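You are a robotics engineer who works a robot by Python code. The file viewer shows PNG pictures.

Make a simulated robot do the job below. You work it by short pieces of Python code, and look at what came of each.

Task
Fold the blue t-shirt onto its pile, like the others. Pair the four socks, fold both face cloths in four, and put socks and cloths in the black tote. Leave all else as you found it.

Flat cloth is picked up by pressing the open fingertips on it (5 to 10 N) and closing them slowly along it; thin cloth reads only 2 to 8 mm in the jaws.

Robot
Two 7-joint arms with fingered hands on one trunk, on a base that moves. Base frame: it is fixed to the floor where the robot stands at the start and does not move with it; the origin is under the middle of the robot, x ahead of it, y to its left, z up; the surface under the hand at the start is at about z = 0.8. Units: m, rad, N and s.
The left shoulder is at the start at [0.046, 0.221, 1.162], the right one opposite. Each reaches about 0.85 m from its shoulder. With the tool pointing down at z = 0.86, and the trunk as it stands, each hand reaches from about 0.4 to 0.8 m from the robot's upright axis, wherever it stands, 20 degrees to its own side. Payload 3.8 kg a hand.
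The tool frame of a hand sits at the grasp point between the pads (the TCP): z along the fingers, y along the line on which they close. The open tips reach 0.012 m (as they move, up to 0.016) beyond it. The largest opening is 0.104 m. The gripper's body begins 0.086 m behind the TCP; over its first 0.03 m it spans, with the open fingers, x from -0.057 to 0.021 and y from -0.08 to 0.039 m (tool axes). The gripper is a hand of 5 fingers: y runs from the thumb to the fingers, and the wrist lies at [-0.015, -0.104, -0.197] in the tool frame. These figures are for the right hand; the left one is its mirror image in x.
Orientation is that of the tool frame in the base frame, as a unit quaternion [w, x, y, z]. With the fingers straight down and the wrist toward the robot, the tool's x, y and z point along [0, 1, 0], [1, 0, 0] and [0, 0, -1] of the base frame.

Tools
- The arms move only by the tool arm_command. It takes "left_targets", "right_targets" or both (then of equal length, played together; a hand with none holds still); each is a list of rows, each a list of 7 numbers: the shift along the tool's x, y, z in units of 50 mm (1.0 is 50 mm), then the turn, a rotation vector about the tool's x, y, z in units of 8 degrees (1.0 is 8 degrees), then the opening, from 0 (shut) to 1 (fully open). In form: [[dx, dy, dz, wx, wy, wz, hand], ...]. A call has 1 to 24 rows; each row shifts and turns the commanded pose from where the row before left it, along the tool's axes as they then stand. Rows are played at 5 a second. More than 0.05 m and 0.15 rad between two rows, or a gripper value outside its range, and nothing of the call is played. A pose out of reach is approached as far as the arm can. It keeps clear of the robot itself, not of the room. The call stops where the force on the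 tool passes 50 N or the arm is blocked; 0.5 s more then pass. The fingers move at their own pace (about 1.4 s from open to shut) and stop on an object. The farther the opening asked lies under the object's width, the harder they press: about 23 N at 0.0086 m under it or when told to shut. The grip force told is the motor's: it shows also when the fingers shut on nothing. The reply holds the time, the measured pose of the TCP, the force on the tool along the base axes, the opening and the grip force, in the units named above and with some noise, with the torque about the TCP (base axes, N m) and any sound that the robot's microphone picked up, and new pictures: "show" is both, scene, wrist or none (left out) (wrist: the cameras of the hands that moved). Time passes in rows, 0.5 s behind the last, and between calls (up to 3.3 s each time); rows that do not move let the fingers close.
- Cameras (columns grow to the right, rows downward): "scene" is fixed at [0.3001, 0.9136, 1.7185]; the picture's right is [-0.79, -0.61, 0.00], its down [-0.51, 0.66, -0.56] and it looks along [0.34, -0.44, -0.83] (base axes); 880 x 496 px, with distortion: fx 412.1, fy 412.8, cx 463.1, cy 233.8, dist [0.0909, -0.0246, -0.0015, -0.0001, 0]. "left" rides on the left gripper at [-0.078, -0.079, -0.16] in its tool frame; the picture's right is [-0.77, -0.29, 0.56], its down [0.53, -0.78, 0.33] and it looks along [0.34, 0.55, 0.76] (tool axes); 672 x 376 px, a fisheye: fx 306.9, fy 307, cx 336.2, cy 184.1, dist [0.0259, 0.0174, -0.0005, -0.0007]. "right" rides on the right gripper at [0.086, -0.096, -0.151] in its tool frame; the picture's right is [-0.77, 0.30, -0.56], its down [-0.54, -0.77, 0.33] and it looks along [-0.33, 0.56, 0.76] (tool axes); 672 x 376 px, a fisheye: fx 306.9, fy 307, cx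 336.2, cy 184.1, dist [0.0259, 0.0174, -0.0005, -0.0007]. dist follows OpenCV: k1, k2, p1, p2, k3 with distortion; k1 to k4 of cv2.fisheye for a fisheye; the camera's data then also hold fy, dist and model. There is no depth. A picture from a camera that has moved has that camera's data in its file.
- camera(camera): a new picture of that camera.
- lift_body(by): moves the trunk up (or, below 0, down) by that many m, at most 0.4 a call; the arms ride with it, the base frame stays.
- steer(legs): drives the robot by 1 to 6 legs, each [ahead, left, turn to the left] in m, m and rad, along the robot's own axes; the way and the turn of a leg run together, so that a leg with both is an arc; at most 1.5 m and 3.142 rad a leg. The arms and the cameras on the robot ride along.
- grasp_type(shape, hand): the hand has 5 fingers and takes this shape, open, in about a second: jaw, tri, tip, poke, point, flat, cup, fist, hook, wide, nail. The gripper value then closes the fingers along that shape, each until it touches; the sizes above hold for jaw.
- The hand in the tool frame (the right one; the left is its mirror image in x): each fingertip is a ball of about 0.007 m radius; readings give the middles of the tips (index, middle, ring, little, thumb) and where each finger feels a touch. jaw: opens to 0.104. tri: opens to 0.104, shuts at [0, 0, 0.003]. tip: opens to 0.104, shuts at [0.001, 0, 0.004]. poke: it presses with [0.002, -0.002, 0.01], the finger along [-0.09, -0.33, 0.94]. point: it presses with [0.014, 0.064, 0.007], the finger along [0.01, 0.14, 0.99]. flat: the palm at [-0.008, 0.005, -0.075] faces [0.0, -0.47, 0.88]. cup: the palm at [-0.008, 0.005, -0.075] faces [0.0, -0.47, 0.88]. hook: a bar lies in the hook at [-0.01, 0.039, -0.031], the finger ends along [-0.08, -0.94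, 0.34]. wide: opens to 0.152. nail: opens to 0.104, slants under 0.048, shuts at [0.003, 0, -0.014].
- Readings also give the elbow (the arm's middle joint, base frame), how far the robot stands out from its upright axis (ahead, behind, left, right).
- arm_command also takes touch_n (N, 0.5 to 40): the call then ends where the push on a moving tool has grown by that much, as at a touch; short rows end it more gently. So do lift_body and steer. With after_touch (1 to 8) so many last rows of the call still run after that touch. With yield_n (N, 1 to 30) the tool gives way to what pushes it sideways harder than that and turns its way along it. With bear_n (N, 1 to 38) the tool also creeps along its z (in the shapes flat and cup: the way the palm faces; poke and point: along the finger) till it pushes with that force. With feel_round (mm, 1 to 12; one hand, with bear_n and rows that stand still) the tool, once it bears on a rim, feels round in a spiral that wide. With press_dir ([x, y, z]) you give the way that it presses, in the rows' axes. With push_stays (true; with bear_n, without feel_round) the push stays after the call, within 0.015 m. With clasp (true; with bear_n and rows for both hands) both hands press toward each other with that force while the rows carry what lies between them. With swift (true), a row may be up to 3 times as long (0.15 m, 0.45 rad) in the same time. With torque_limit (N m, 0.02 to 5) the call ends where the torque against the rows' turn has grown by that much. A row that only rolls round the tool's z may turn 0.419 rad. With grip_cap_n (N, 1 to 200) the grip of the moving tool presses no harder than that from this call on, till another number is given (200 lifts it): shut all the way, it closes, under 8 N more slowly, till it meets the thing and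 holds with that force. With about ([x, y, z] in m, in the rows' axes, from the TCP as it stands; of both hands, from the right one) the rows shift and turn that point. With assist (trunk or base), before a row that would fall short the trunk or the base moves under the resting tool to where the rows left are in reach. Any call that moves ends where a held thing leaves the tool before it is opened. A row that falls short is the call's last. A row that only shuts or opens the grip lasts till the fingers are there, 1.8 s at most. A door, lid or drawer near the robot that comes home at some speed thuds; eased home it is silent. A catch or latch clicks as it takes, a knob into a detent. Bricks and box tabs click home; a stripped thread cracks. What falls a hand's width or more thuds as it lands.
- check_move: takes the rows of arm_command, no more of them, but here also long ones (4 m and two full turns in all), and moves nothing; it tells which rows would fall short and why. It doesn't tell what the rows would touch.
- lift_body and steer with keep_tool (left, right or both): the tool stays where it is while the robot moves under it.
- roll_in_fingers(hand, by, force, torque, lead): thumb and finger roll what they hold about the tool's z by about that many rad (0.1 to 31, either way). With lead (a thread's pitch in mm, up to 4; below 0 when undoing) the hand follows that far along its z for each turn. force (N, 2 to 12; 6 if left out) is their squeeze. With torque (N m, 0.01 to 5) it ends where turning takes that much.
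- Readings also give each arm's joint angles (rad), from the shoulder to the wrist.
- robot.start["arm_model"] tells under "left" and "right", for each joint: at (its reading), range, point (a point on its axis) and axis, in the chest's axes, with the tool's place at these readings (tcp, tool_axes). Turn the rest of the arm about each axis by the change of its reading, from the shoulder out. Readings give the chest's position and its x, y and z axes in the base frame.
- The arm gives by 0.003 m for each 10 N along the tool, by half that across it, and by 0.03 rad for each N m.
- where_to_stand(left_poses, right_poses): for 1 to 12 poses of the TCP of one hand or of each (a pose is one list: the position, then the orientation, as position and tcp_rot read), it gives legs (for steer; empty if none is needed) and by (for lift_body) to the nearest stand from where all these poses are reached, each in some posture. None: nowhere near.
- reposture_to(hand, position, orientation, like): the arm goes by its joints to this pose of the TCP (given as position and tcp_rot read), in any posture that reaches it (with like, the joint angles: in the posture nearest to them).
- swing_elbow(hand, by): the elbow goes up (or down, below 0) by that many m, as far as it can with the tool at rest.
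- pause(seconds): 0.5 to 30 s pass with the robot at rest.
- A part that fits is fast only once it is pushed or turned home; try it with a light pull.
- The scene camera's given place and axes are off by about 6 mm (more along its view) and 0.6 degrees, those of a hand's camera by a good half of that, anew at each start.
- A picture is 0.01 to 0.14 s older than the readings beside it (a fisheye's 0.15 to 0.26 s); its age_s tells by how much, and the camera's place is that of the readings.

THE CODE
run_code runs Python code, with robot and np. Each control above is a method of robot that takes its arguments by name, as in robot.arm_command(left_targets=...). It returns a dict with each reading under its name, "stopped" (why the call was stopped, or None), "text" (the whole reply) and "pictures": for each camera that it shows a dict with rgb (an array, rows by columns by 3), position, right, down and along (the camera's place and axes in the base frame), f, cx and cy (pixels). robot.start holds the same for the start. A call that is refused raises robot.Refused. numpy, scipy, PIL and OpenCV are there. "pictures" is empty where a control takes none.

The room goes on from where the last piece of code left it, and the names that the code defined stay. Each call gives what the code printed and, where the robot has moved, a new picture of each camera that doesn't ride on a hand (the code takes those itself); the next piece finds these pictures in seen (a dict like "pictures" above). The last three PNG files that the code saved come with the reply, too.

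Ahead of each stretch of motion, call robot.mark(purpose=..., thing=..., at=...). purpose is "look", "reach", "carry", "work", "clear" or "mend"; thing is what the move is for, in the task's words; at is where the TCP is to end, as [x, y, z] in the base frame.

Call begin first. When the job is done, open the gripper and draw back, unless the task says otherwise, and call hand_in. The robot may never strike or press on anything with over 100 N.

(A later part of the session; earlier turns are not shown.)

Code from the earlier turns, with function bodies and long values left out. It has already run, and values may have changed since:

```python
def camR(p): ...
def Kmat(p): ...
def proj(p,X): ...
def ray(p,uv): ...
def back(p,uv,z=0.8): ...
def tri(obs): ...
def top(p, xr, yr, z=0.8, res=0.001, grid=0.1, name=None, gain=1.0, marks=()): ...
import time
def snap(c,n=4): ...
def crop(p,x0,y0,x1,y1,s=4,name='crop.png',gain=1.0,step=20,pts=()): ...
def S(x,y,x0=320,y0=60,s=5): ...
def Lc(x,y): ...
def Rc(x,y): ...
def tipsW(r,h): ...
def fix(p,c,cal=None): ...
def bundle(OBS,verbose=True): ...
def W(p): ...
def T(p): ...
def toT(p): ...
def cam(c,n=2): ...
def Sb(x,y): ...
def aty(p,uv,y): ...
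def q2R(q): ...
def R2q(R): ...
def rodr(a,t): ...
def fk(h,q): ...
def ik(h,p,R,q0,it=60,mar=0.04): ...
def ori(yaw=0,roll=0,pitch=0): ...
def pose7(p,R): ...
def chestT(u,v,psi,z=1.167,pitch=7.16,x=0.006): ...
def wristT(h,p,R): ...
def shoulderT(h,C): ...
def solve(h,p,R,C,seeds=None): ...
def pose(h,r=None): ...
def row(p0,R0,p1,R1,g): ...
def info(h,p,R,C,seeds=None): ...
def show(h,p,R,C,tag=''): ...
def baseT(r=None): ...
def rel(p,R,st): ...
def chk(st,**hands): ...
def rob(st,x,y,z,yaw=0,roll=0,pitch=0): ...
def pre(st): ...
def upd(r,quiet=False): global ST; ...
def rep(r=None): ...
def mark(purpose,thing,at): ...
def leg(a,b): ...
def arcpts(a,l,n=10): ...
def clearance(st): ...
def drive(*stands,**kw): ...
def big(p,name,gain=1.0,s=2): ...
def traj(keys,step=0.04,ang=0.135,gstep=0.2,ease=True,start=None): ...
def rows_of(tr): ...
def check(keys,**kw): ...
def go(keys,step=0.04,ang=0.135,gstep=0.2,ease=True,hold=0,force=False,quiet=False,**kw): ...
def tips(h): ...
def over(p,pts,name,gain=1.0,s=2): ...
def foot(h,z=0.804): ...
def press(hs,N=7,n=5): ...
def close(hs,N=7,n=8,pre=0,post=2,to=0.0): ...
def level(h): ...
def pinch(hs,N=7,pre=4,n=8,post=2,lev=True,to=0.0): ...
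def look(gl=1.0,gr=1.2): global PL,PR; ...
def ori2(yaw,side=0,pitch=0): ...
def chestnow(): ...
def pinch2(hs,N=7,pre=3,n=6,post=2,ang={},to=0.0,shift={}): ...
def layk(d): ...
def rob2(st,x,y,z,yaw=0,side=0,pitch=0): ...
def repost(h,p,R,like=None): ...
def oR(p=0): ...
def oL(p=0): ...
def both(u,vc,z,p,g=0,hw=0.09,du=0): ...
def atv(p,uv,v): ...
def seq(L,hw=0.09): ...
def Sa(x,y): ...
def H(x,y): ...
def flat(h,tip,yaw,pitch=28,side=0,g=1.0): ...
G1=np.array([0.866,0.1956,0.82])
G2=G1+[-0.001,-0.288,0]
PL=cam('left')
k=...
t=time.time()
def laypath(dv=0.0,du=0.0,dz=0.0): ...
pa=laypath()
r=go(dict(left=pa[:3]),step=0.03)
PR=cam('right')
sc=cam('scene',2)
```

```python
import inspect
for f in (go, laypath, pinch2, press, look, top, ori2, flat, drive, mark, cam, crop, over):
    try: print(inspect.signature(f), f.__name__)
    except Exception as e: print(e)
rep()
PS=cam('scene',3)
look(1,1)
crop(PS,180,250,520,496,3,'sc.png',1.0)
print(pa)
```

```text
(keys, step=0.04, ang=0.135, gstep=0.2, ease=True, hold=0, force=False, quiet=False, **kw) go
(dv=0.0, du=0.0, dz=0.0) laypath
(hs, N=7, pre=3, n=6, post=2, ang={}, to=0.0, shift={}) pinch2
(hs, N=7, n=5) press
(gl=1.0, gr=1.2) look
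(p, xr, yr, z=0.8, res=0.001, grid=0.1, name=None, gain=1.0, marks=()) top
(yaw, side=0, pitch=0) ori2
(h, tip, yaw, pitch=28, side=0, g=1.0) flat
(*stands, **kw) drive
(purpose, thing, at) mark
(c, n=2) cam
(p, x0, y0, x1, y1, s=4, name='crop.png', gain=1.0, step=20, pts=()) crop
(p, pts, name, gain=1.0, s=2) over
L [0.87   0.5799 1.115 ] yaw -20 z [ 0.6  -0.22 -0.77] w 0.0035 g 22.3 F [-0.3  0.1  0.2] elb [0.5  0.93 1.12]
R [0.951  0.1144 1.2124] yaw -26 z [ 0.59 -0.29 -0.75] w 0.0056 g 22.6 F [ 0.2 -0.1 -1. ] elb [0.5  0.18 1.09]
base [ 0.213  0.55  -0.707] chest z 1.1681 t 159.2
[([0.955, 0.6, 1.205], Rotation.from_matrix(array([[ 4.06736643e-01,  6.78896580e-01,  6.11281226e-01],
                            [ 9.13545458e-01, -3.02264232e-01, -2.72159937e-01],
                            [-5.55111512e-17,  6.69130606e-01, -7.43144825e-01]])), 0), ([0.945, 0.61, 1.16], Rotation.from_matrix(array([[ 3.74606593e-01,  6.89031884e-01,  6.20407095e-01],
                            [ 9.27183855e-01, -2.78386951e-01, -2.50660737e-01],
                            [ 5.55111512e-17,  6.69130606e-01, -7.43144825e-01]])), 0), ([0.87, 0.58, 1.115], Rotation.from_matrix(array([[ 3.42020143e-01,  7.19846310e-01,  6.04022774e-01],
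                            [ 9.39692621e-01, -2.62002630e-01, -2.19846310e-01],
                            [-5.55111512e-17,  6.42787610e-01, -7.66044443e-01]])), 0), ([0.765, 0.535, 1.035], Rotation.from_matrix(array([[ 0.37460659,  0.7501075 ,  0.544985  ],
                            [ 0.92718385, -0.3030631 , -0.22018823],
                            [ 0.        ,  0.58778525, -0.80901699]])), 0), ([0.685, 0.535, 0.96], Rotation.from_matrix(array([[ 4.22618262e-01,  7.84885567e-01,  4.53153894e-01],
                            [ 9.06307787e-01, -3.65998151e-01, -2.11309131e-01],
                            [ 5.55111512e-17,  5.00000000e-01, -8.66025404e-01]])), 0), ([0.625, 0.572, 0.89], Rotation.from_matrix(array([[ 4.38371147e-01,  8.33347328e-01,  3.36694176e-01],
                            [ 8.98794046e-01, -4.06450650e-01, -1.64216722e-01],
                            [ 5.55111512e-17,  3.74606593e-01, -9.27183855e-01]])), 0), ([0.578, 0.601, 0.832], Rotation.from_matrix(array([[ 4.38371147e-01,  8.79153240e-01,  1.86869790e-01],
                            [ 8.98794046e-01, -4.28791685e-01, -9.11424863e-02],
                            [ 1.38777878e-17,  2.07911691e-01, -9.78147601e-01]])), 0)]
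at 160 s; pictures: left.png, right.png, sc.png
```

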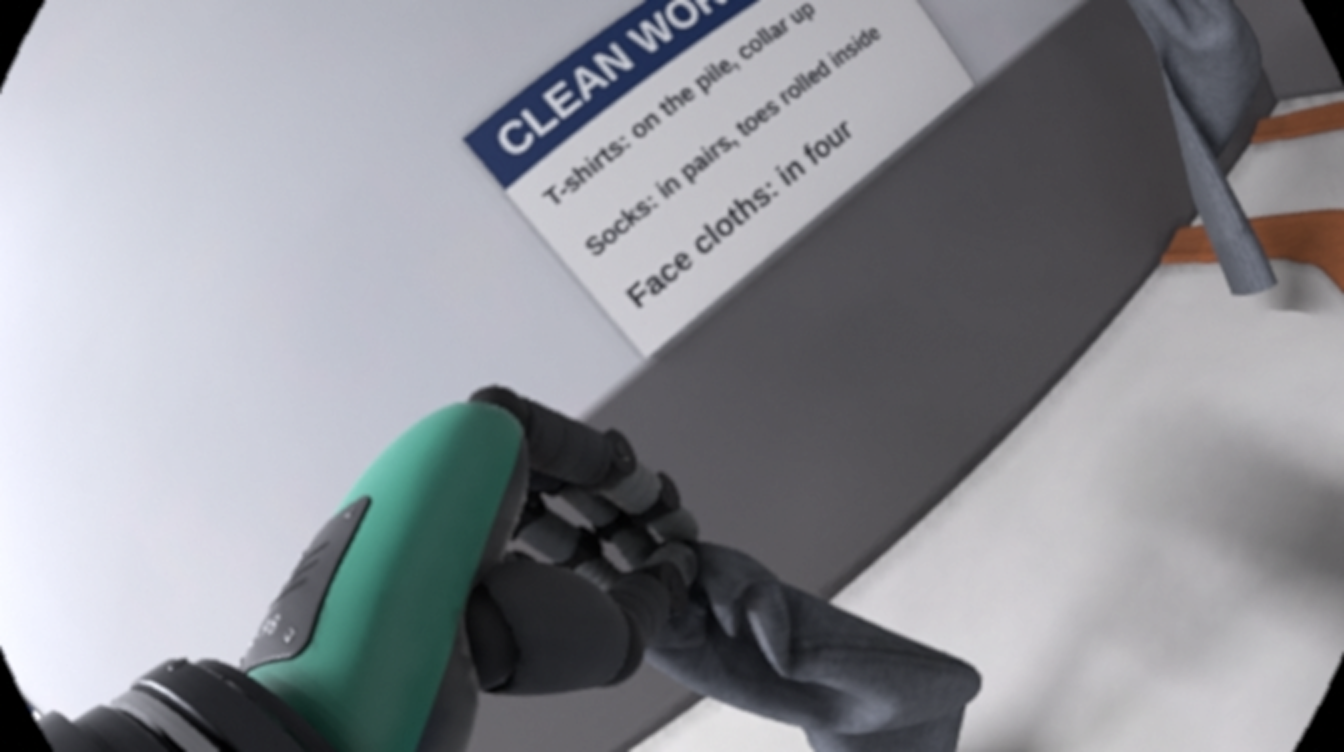

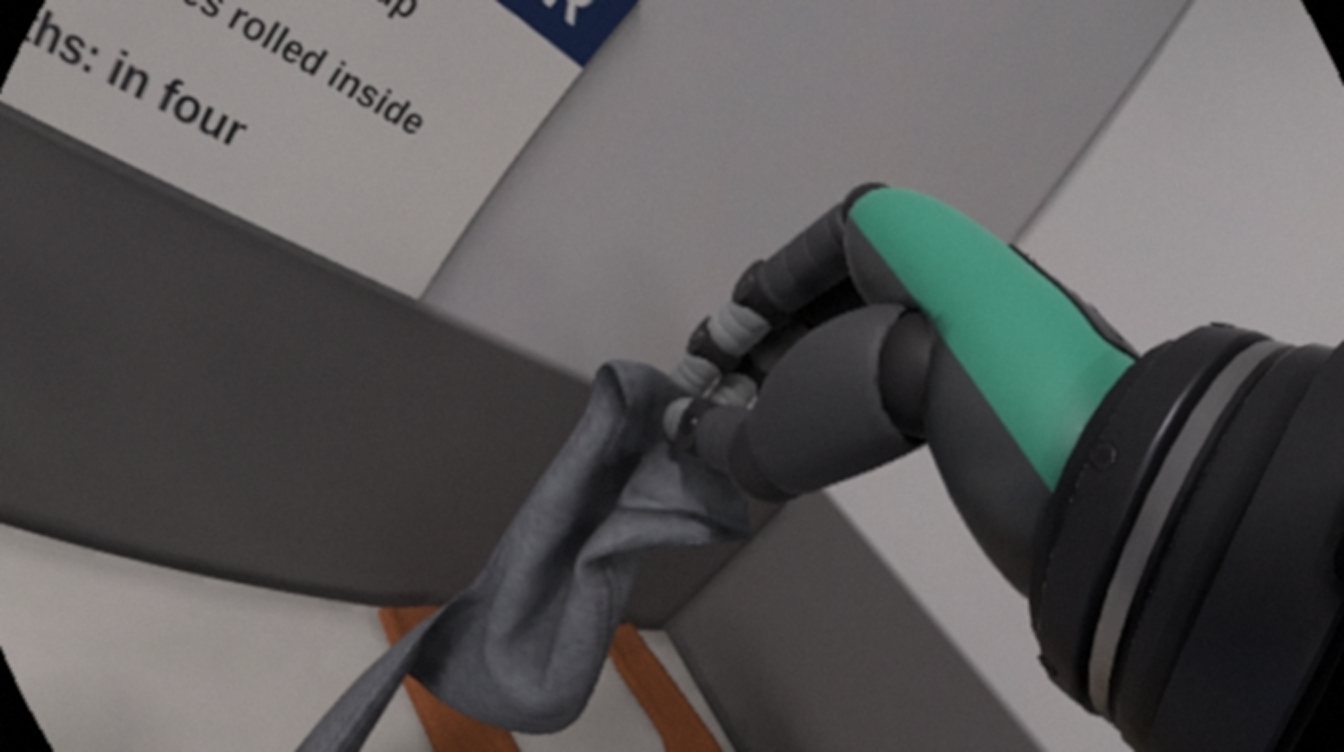

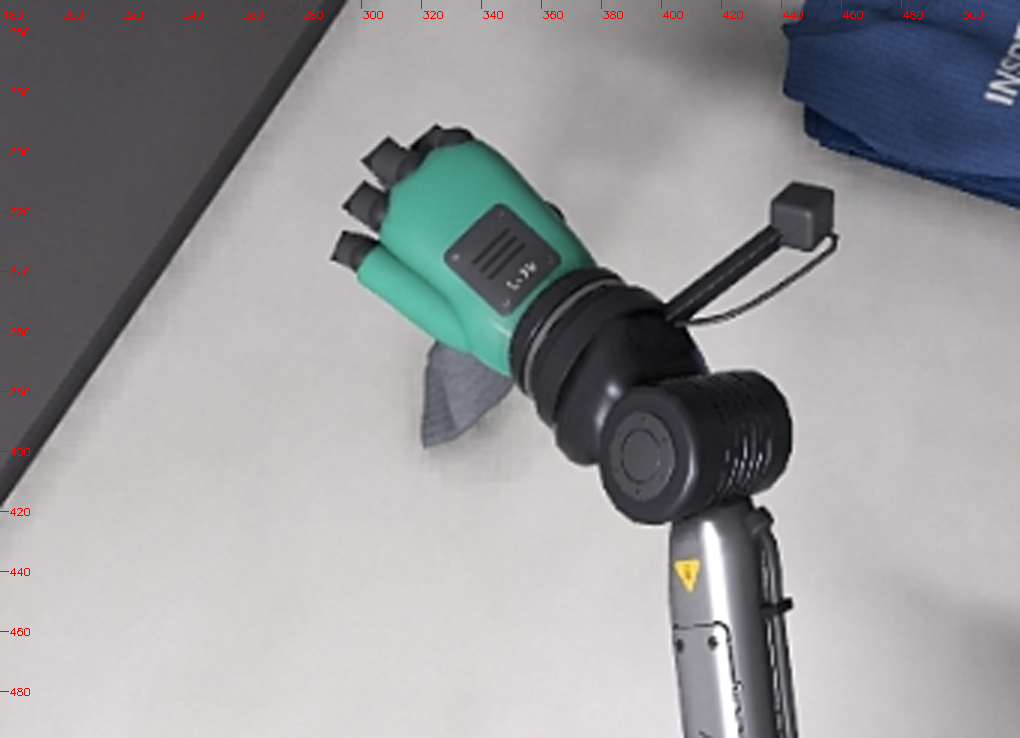

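```python
mark('carry','grey sock',(0.685,0.535,0.96))
r=go({'left':pa[3:5]})
PS=cam('scene',3)
look(1,1)
big(PS,'sc.png',1.0)
crop(PS,280,280,520,496,4,'sc2.png',1.0)
```

```text
left joints allow a turn about the tool's z of : [1.047, -1.047]
L [0.6841 0.5353 0.9599] yaw -25 z [ 0.46 -0.22 -0.86] w 0.0037 g 23.3 F [-0.3 -0.1  0.4] elb [0.46 0.95 1.05]
R [0.9511 0.1143 1.2123] yaw -26 z [ 0.59 -0.29 -0.75] w 0.0056 g 23.1 F [-0.4  0.  -0.6] elb [0.5  0.18 1.09]
base [ 0.213  0.55  -0.707] chest z 1.168 t 162.1
at 162 s; pictures: scene, right.png, sc.png, sc2.png
```

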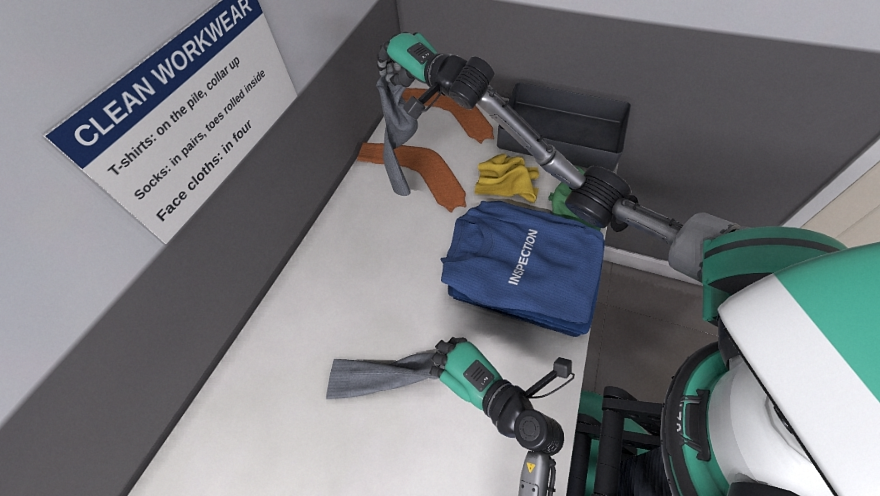

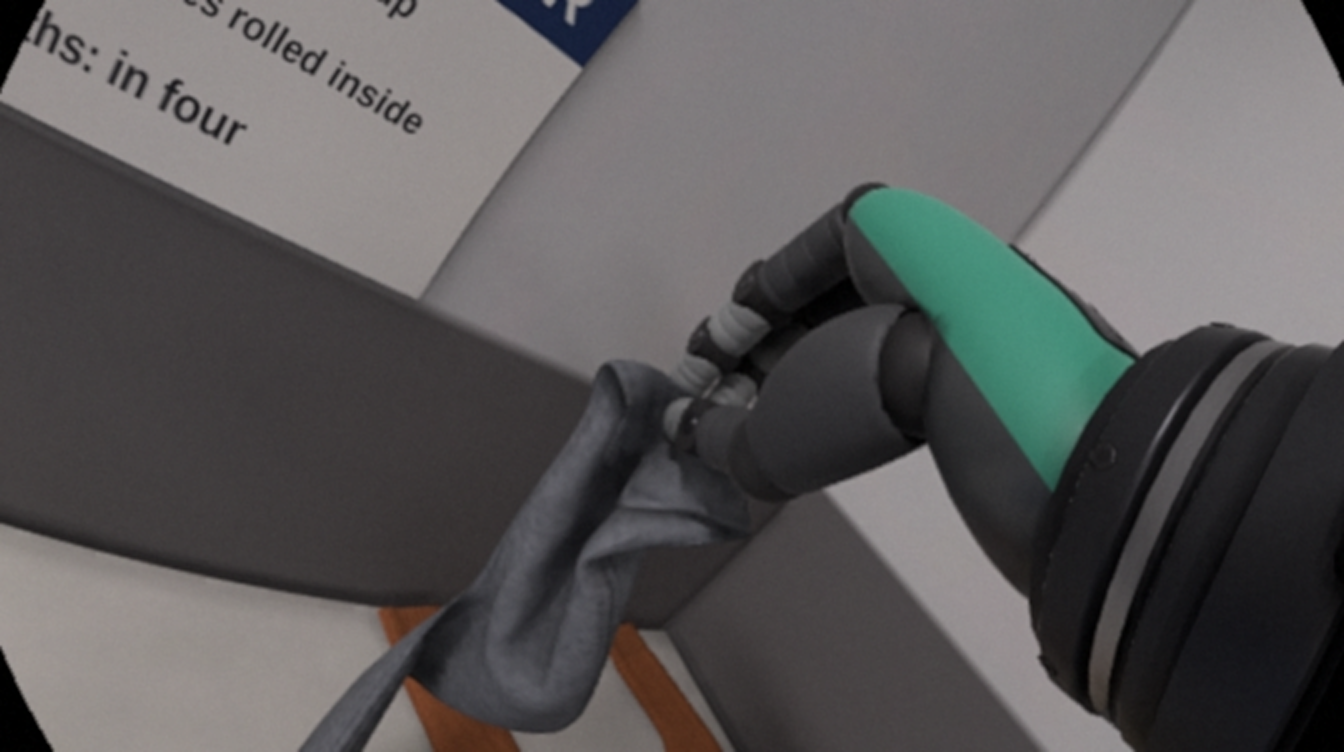

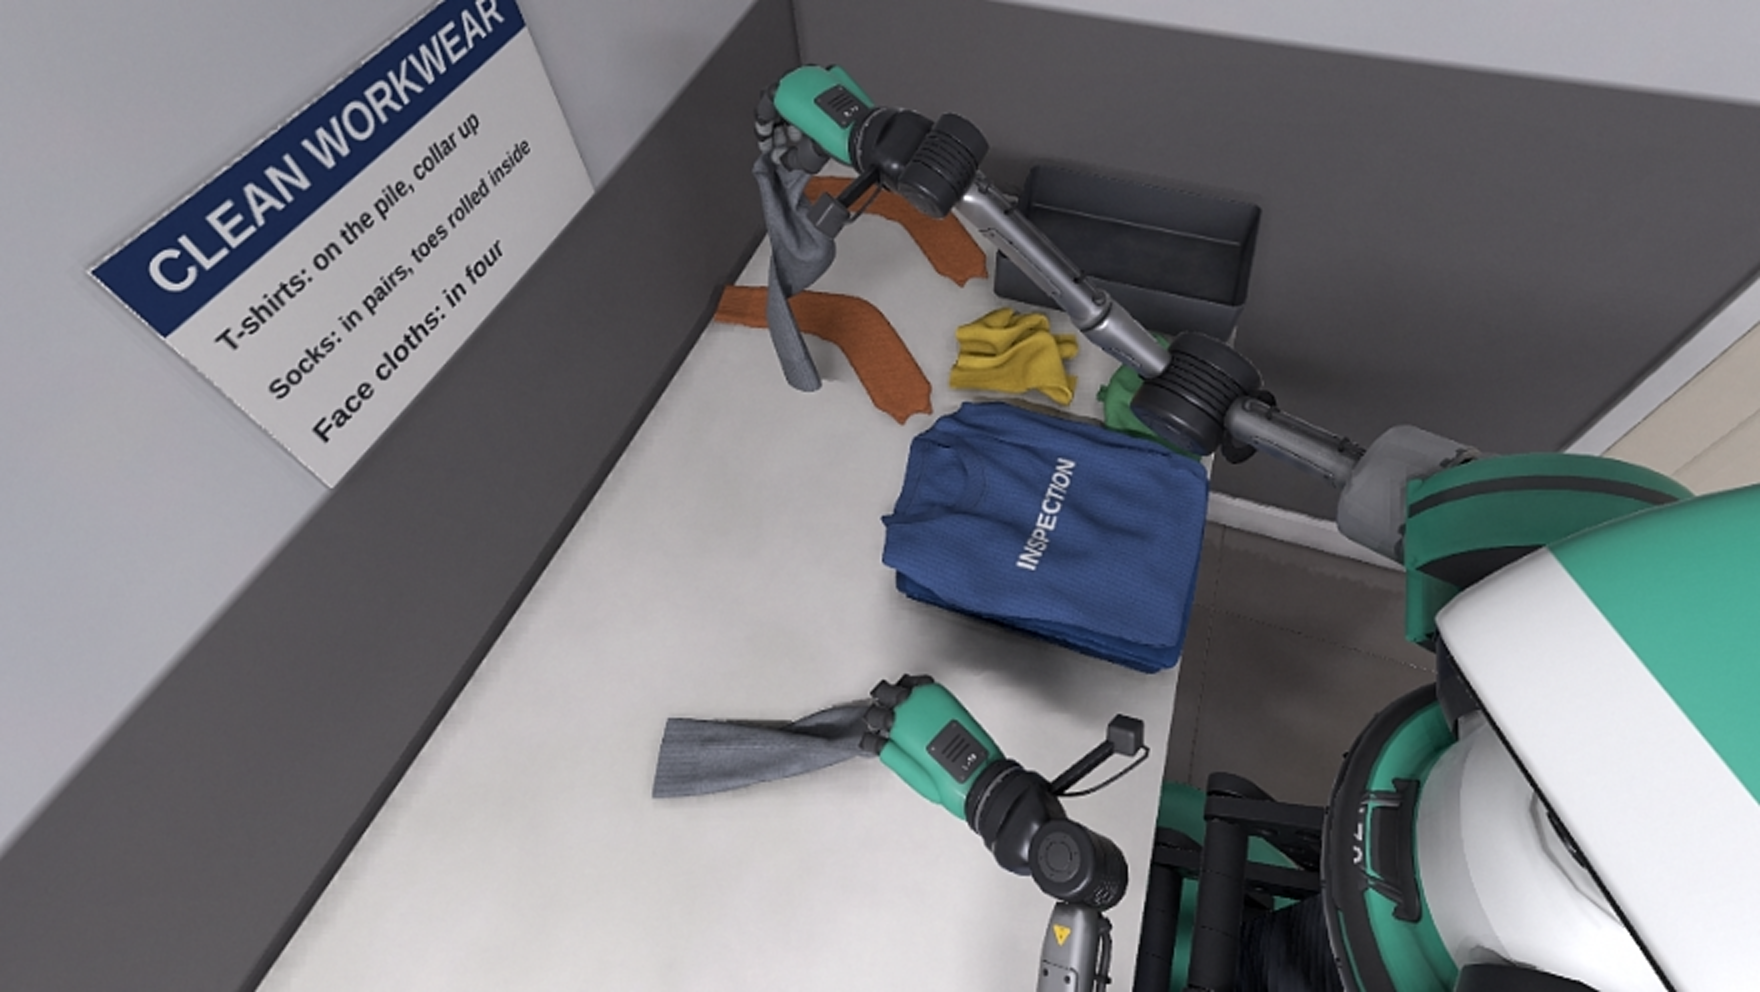

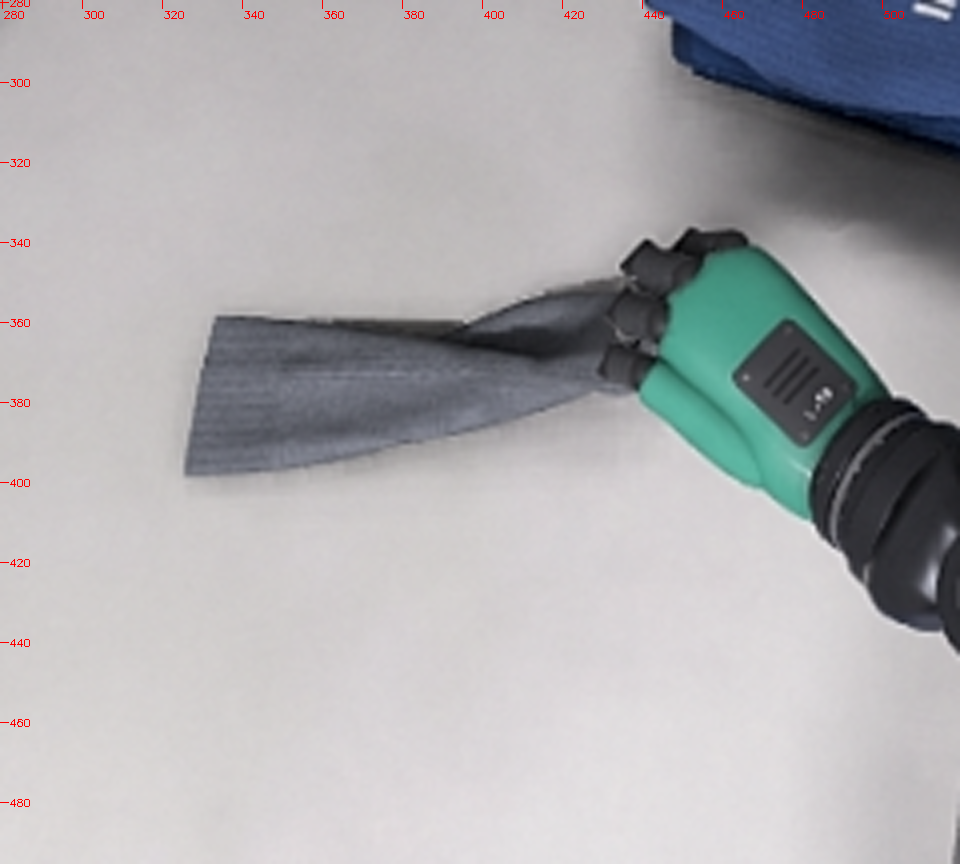

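```python
big(PL,'left.png',1.3)
top(PS,(0.5,1.0),(0.35,0.8),0.8,0.0006,0.05,'top.png',1.0)
for uv in [(333,358.5),(326,398),(395,362),(410,369),(432,376)]:
    print(uv, back(PS,uv,0.803).round(3))
```

```text
(333, 358.5) [0.956 0.572 0.803]
(326, 398) [0.93  0.649 0.803]
(395, 362) [0.823 0.538 0.803]
(410, 369) [0.785 0.542 0.803]
(432, 376) [0.734 0.541 0.803]
at 162 s; pictures: left.png, top.png
```

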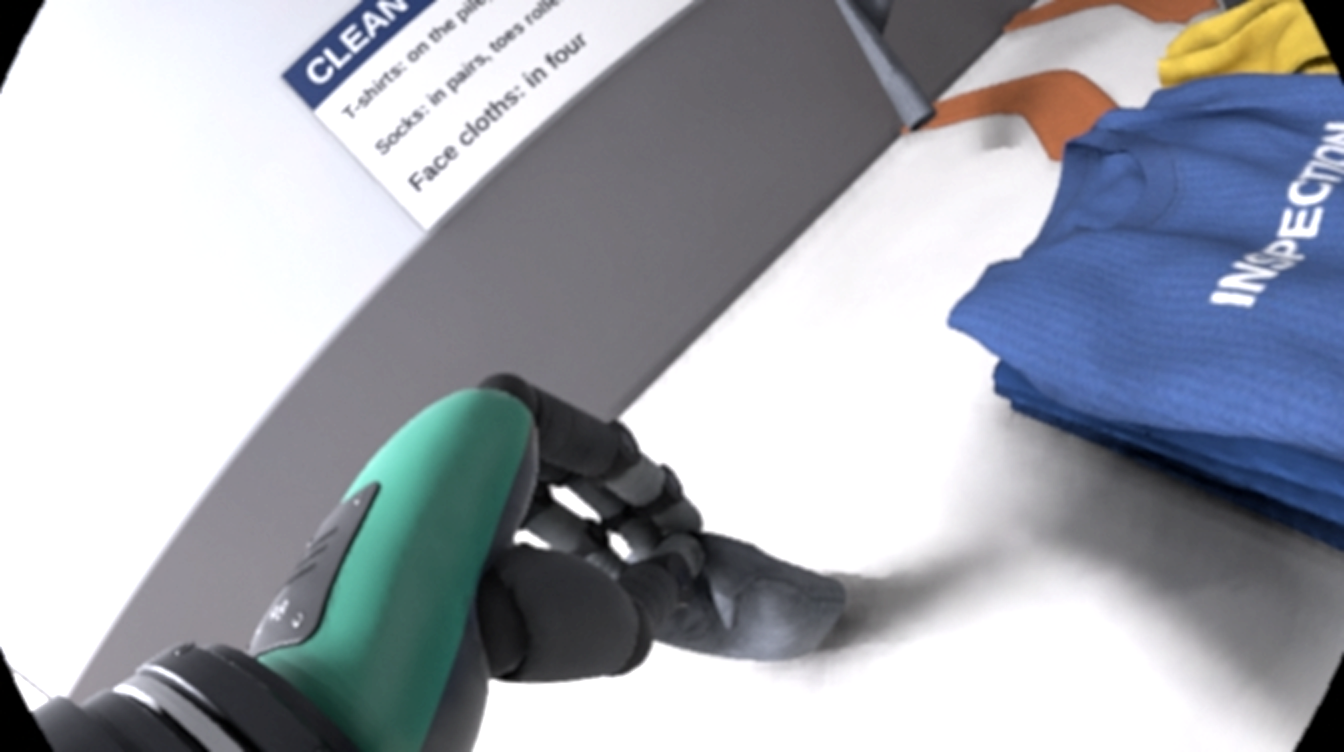

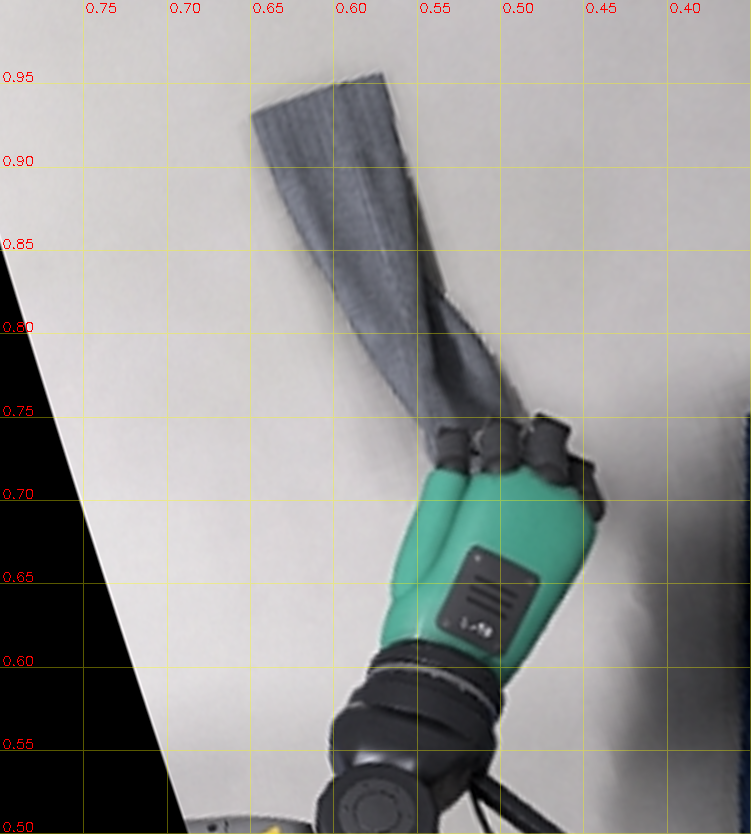

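```python
mark('carry','grey sock',(0.578,0.601,0.832))
r=go({'left':pa[5:7]})
PS=cam('scene',3)
look(1.2,1)
top(PS,(0.5,1.0),(0.35,0.8),0.8,0.0006,0.05,'top.png',1.0)
big(PL,'left.png',1.2)
```

```text
left joints allow a turn about the tool's z of : [4.538, -1.047]
L [0.5782 0.6023 0.8323] yaw -26 z [ 0.18 -0.09 -0.98] w 0.0037 g 22.5 F [-0.2 -0.2  0. ] elb [0.4  1.   1.04]
R [0.951  0.1145 1.2125] yaw -26 z [ 0.59 -0.29 -0.75] w 0.0056 g 23.4 F [ 0.   0.1 -0.7] elb [0.5  0.18 1.09]
base [ 0.213  0.55  -0.707] chest z 1.1679 t 163.9
at 164 s; pictures: scene, right.png, top.png, left.png
```

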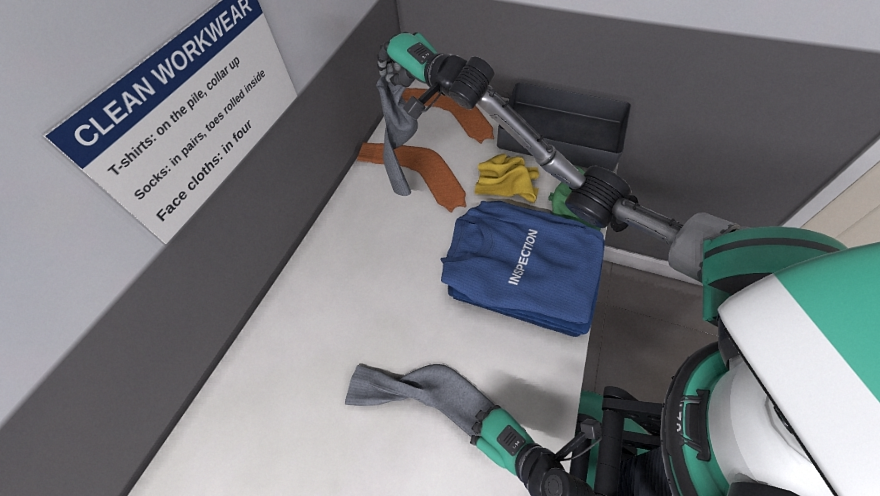

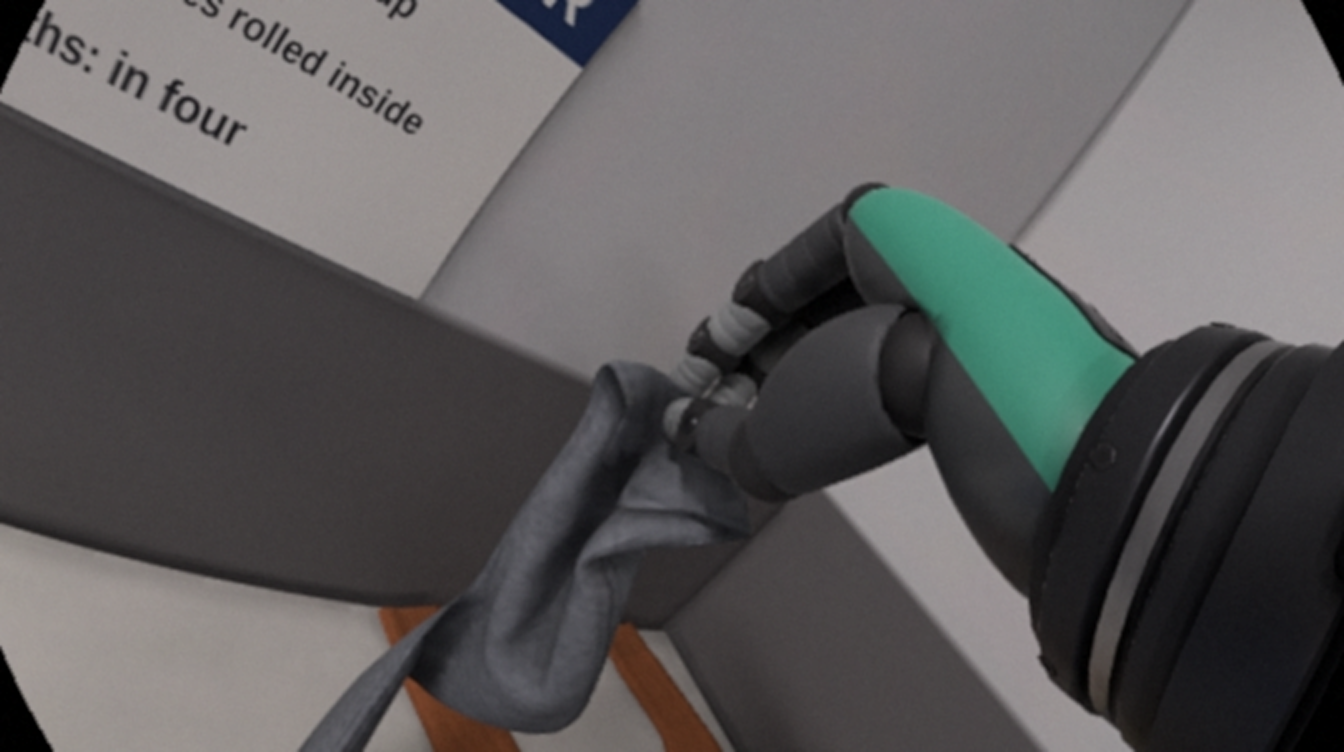

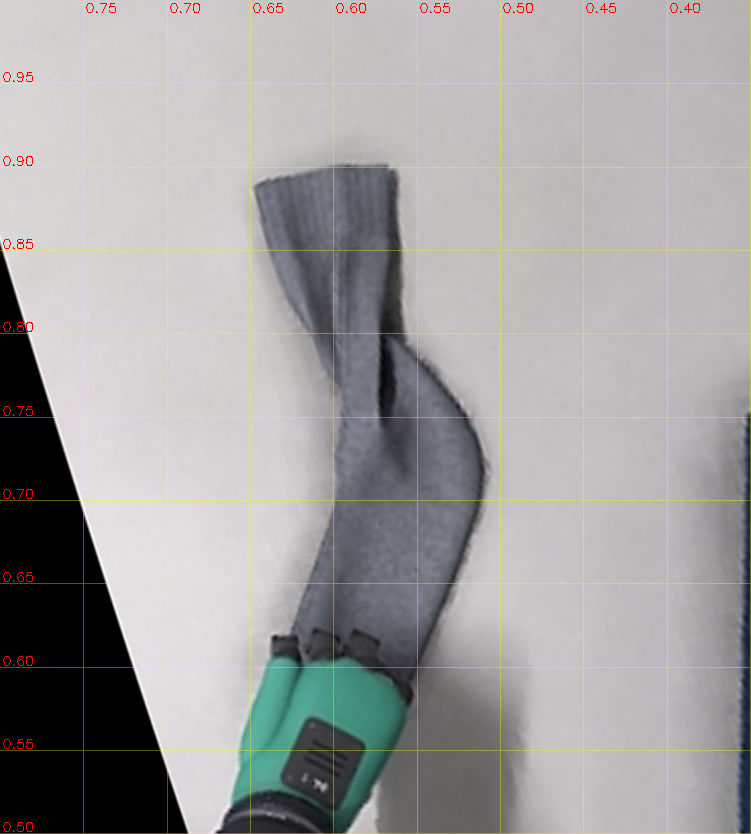

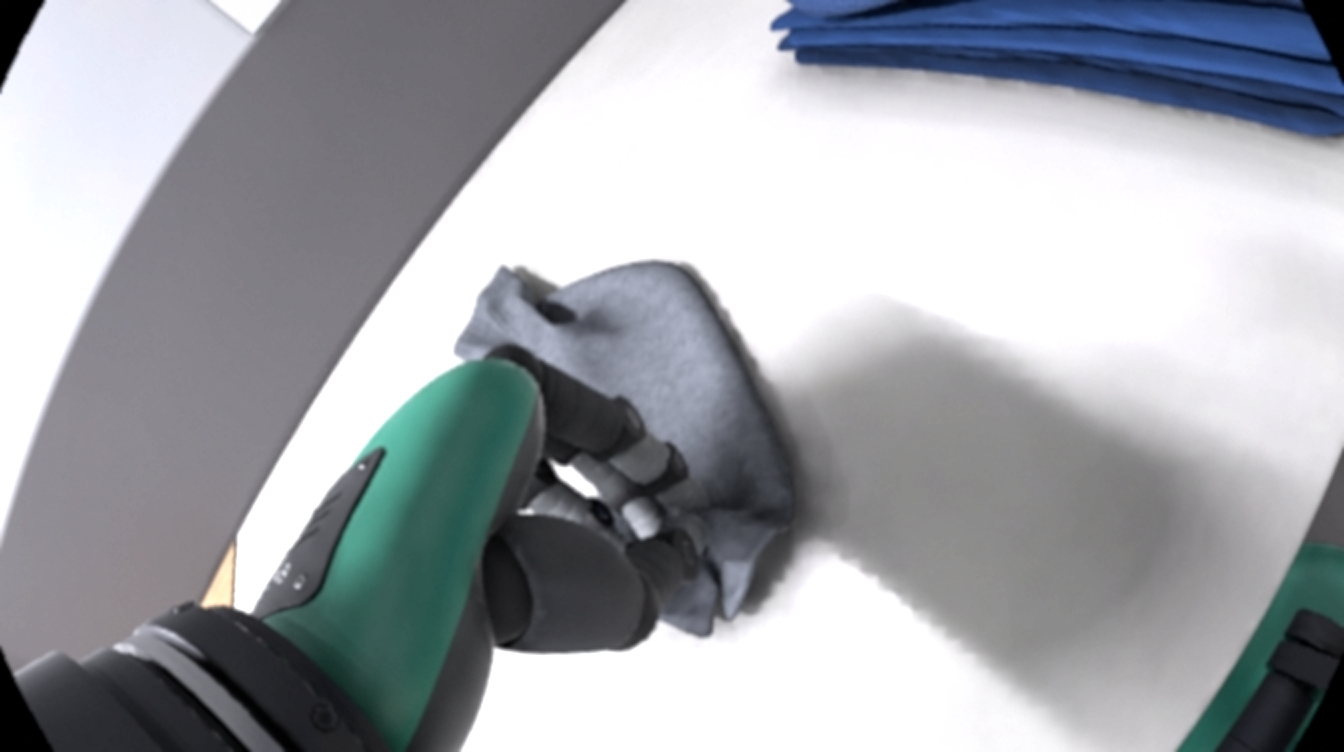

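```python
PS=cam('scene',6)
crop(PS,360,60,450,205,7,'scB.png',1.5,step=10)
crop(PS,335,350,500,440,7,'scA.png',1.3,step=10)
PR=cam('right',4)
crop(PR,130,160,400,376,4,'rB.png',1.9,step=20)
```

```text
at 164 s; pictures: scB.png, scA.png, rB.png
```

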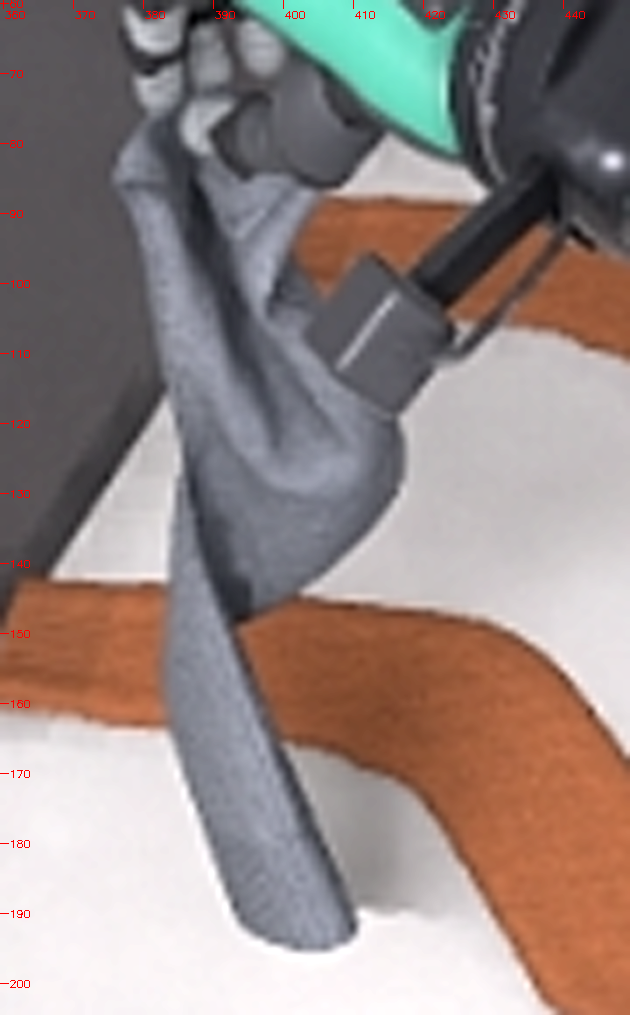

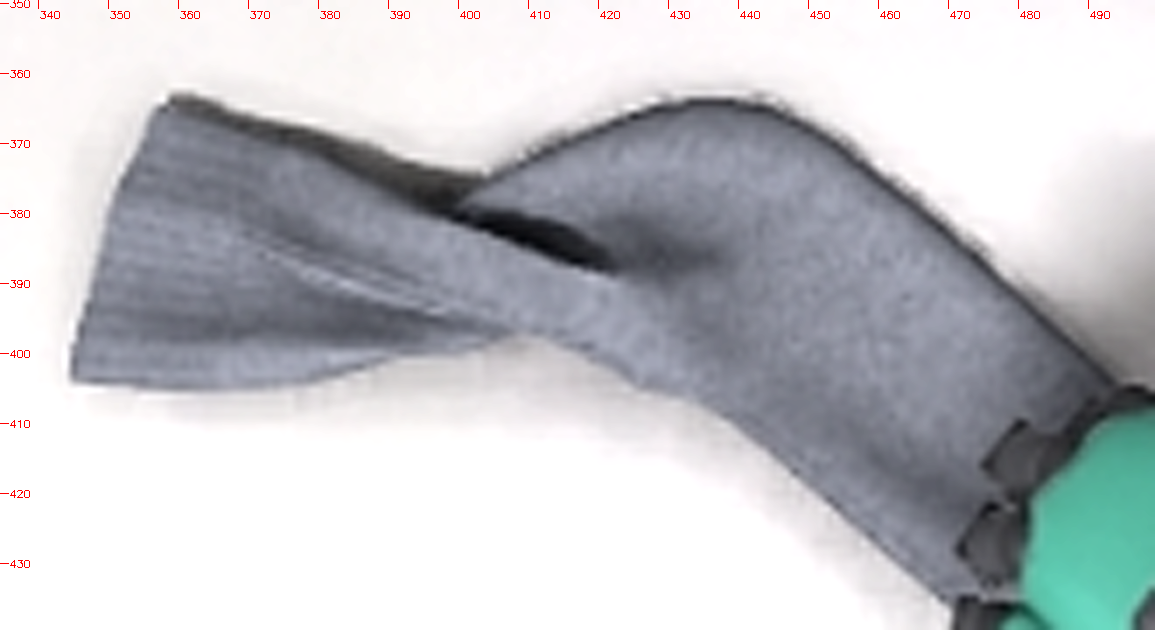

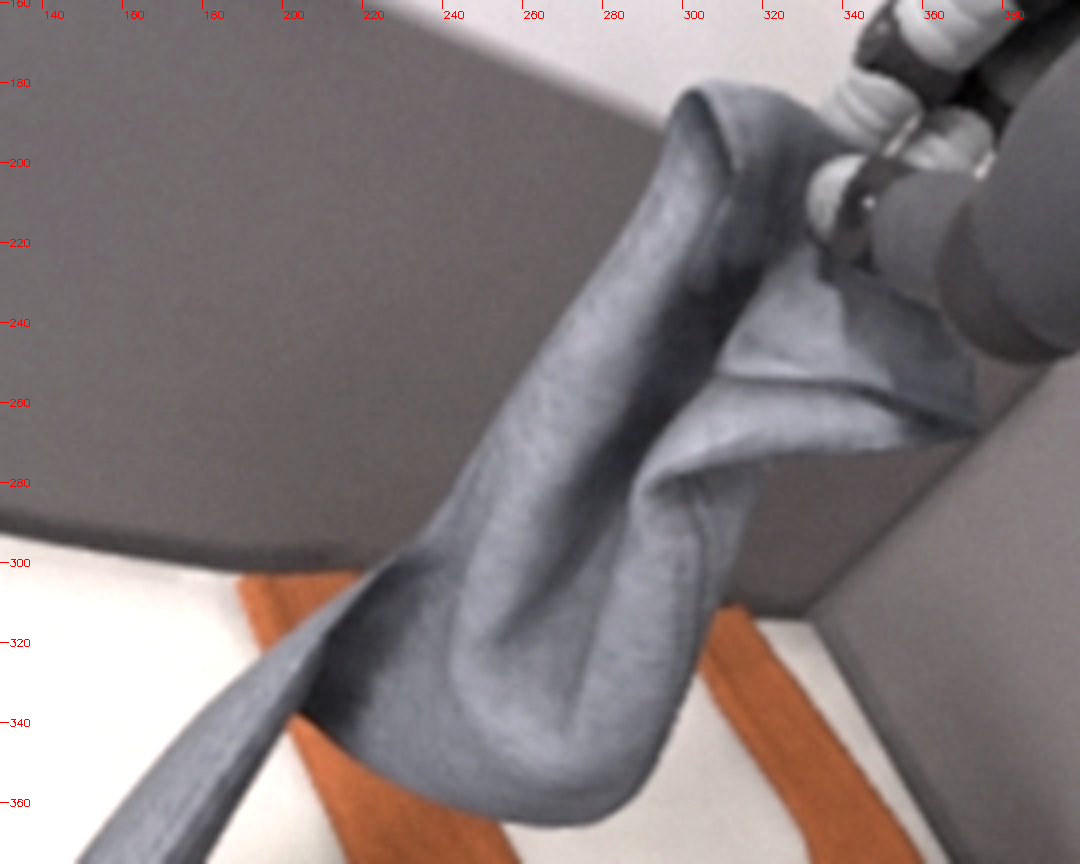

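```python
k=[([0.64,0.595,0.93],ori2(-15,0,22),0),([0.76,0.59,1.08],ori2(8,0,32),0),([0.88,0.58,1.19],ori2(30,0,36),0)]
print(check({'left':k}))
mark('mend','grey sock',k[-1][0])
r=go({'left':k},hold=2)
PS=cam('scene',5)
look(1.2,1)
big(PL,'left.png',1.2)
crop(PS,240,270,440,430,5,'scA.png',1.2,step=10)
```

```text
(13, 'every row is in reach')
   left_mean force : [0.94, 0.64, -0.53]
   right_mean force : [-0.02, 0.23, -1.27]
   left joints allow a turn about the tool's z of : [2.269, -0.873]
L [0.8787 0.5795 1.191 ] yaw 30 z [ 0.51  0.3  -0.81] w 0.0035 g 22.7 F [ 0.6 -0.1 -0.3] elb [0.56 0.76 1.17]
R [0.951  0.1147 1.2124] yaw -26 z [ 0.59 -0.29 -0.75] w 0.0056 g 23.0 F [ 0.4  0.2 -1.4] elb [0.5  0.18 1.09]
base [ 0.213  0.55  -0.707] chest z 1.1678 t 167.3
at 168 s; pictures: scene, right.png, left.png, scA.png
```

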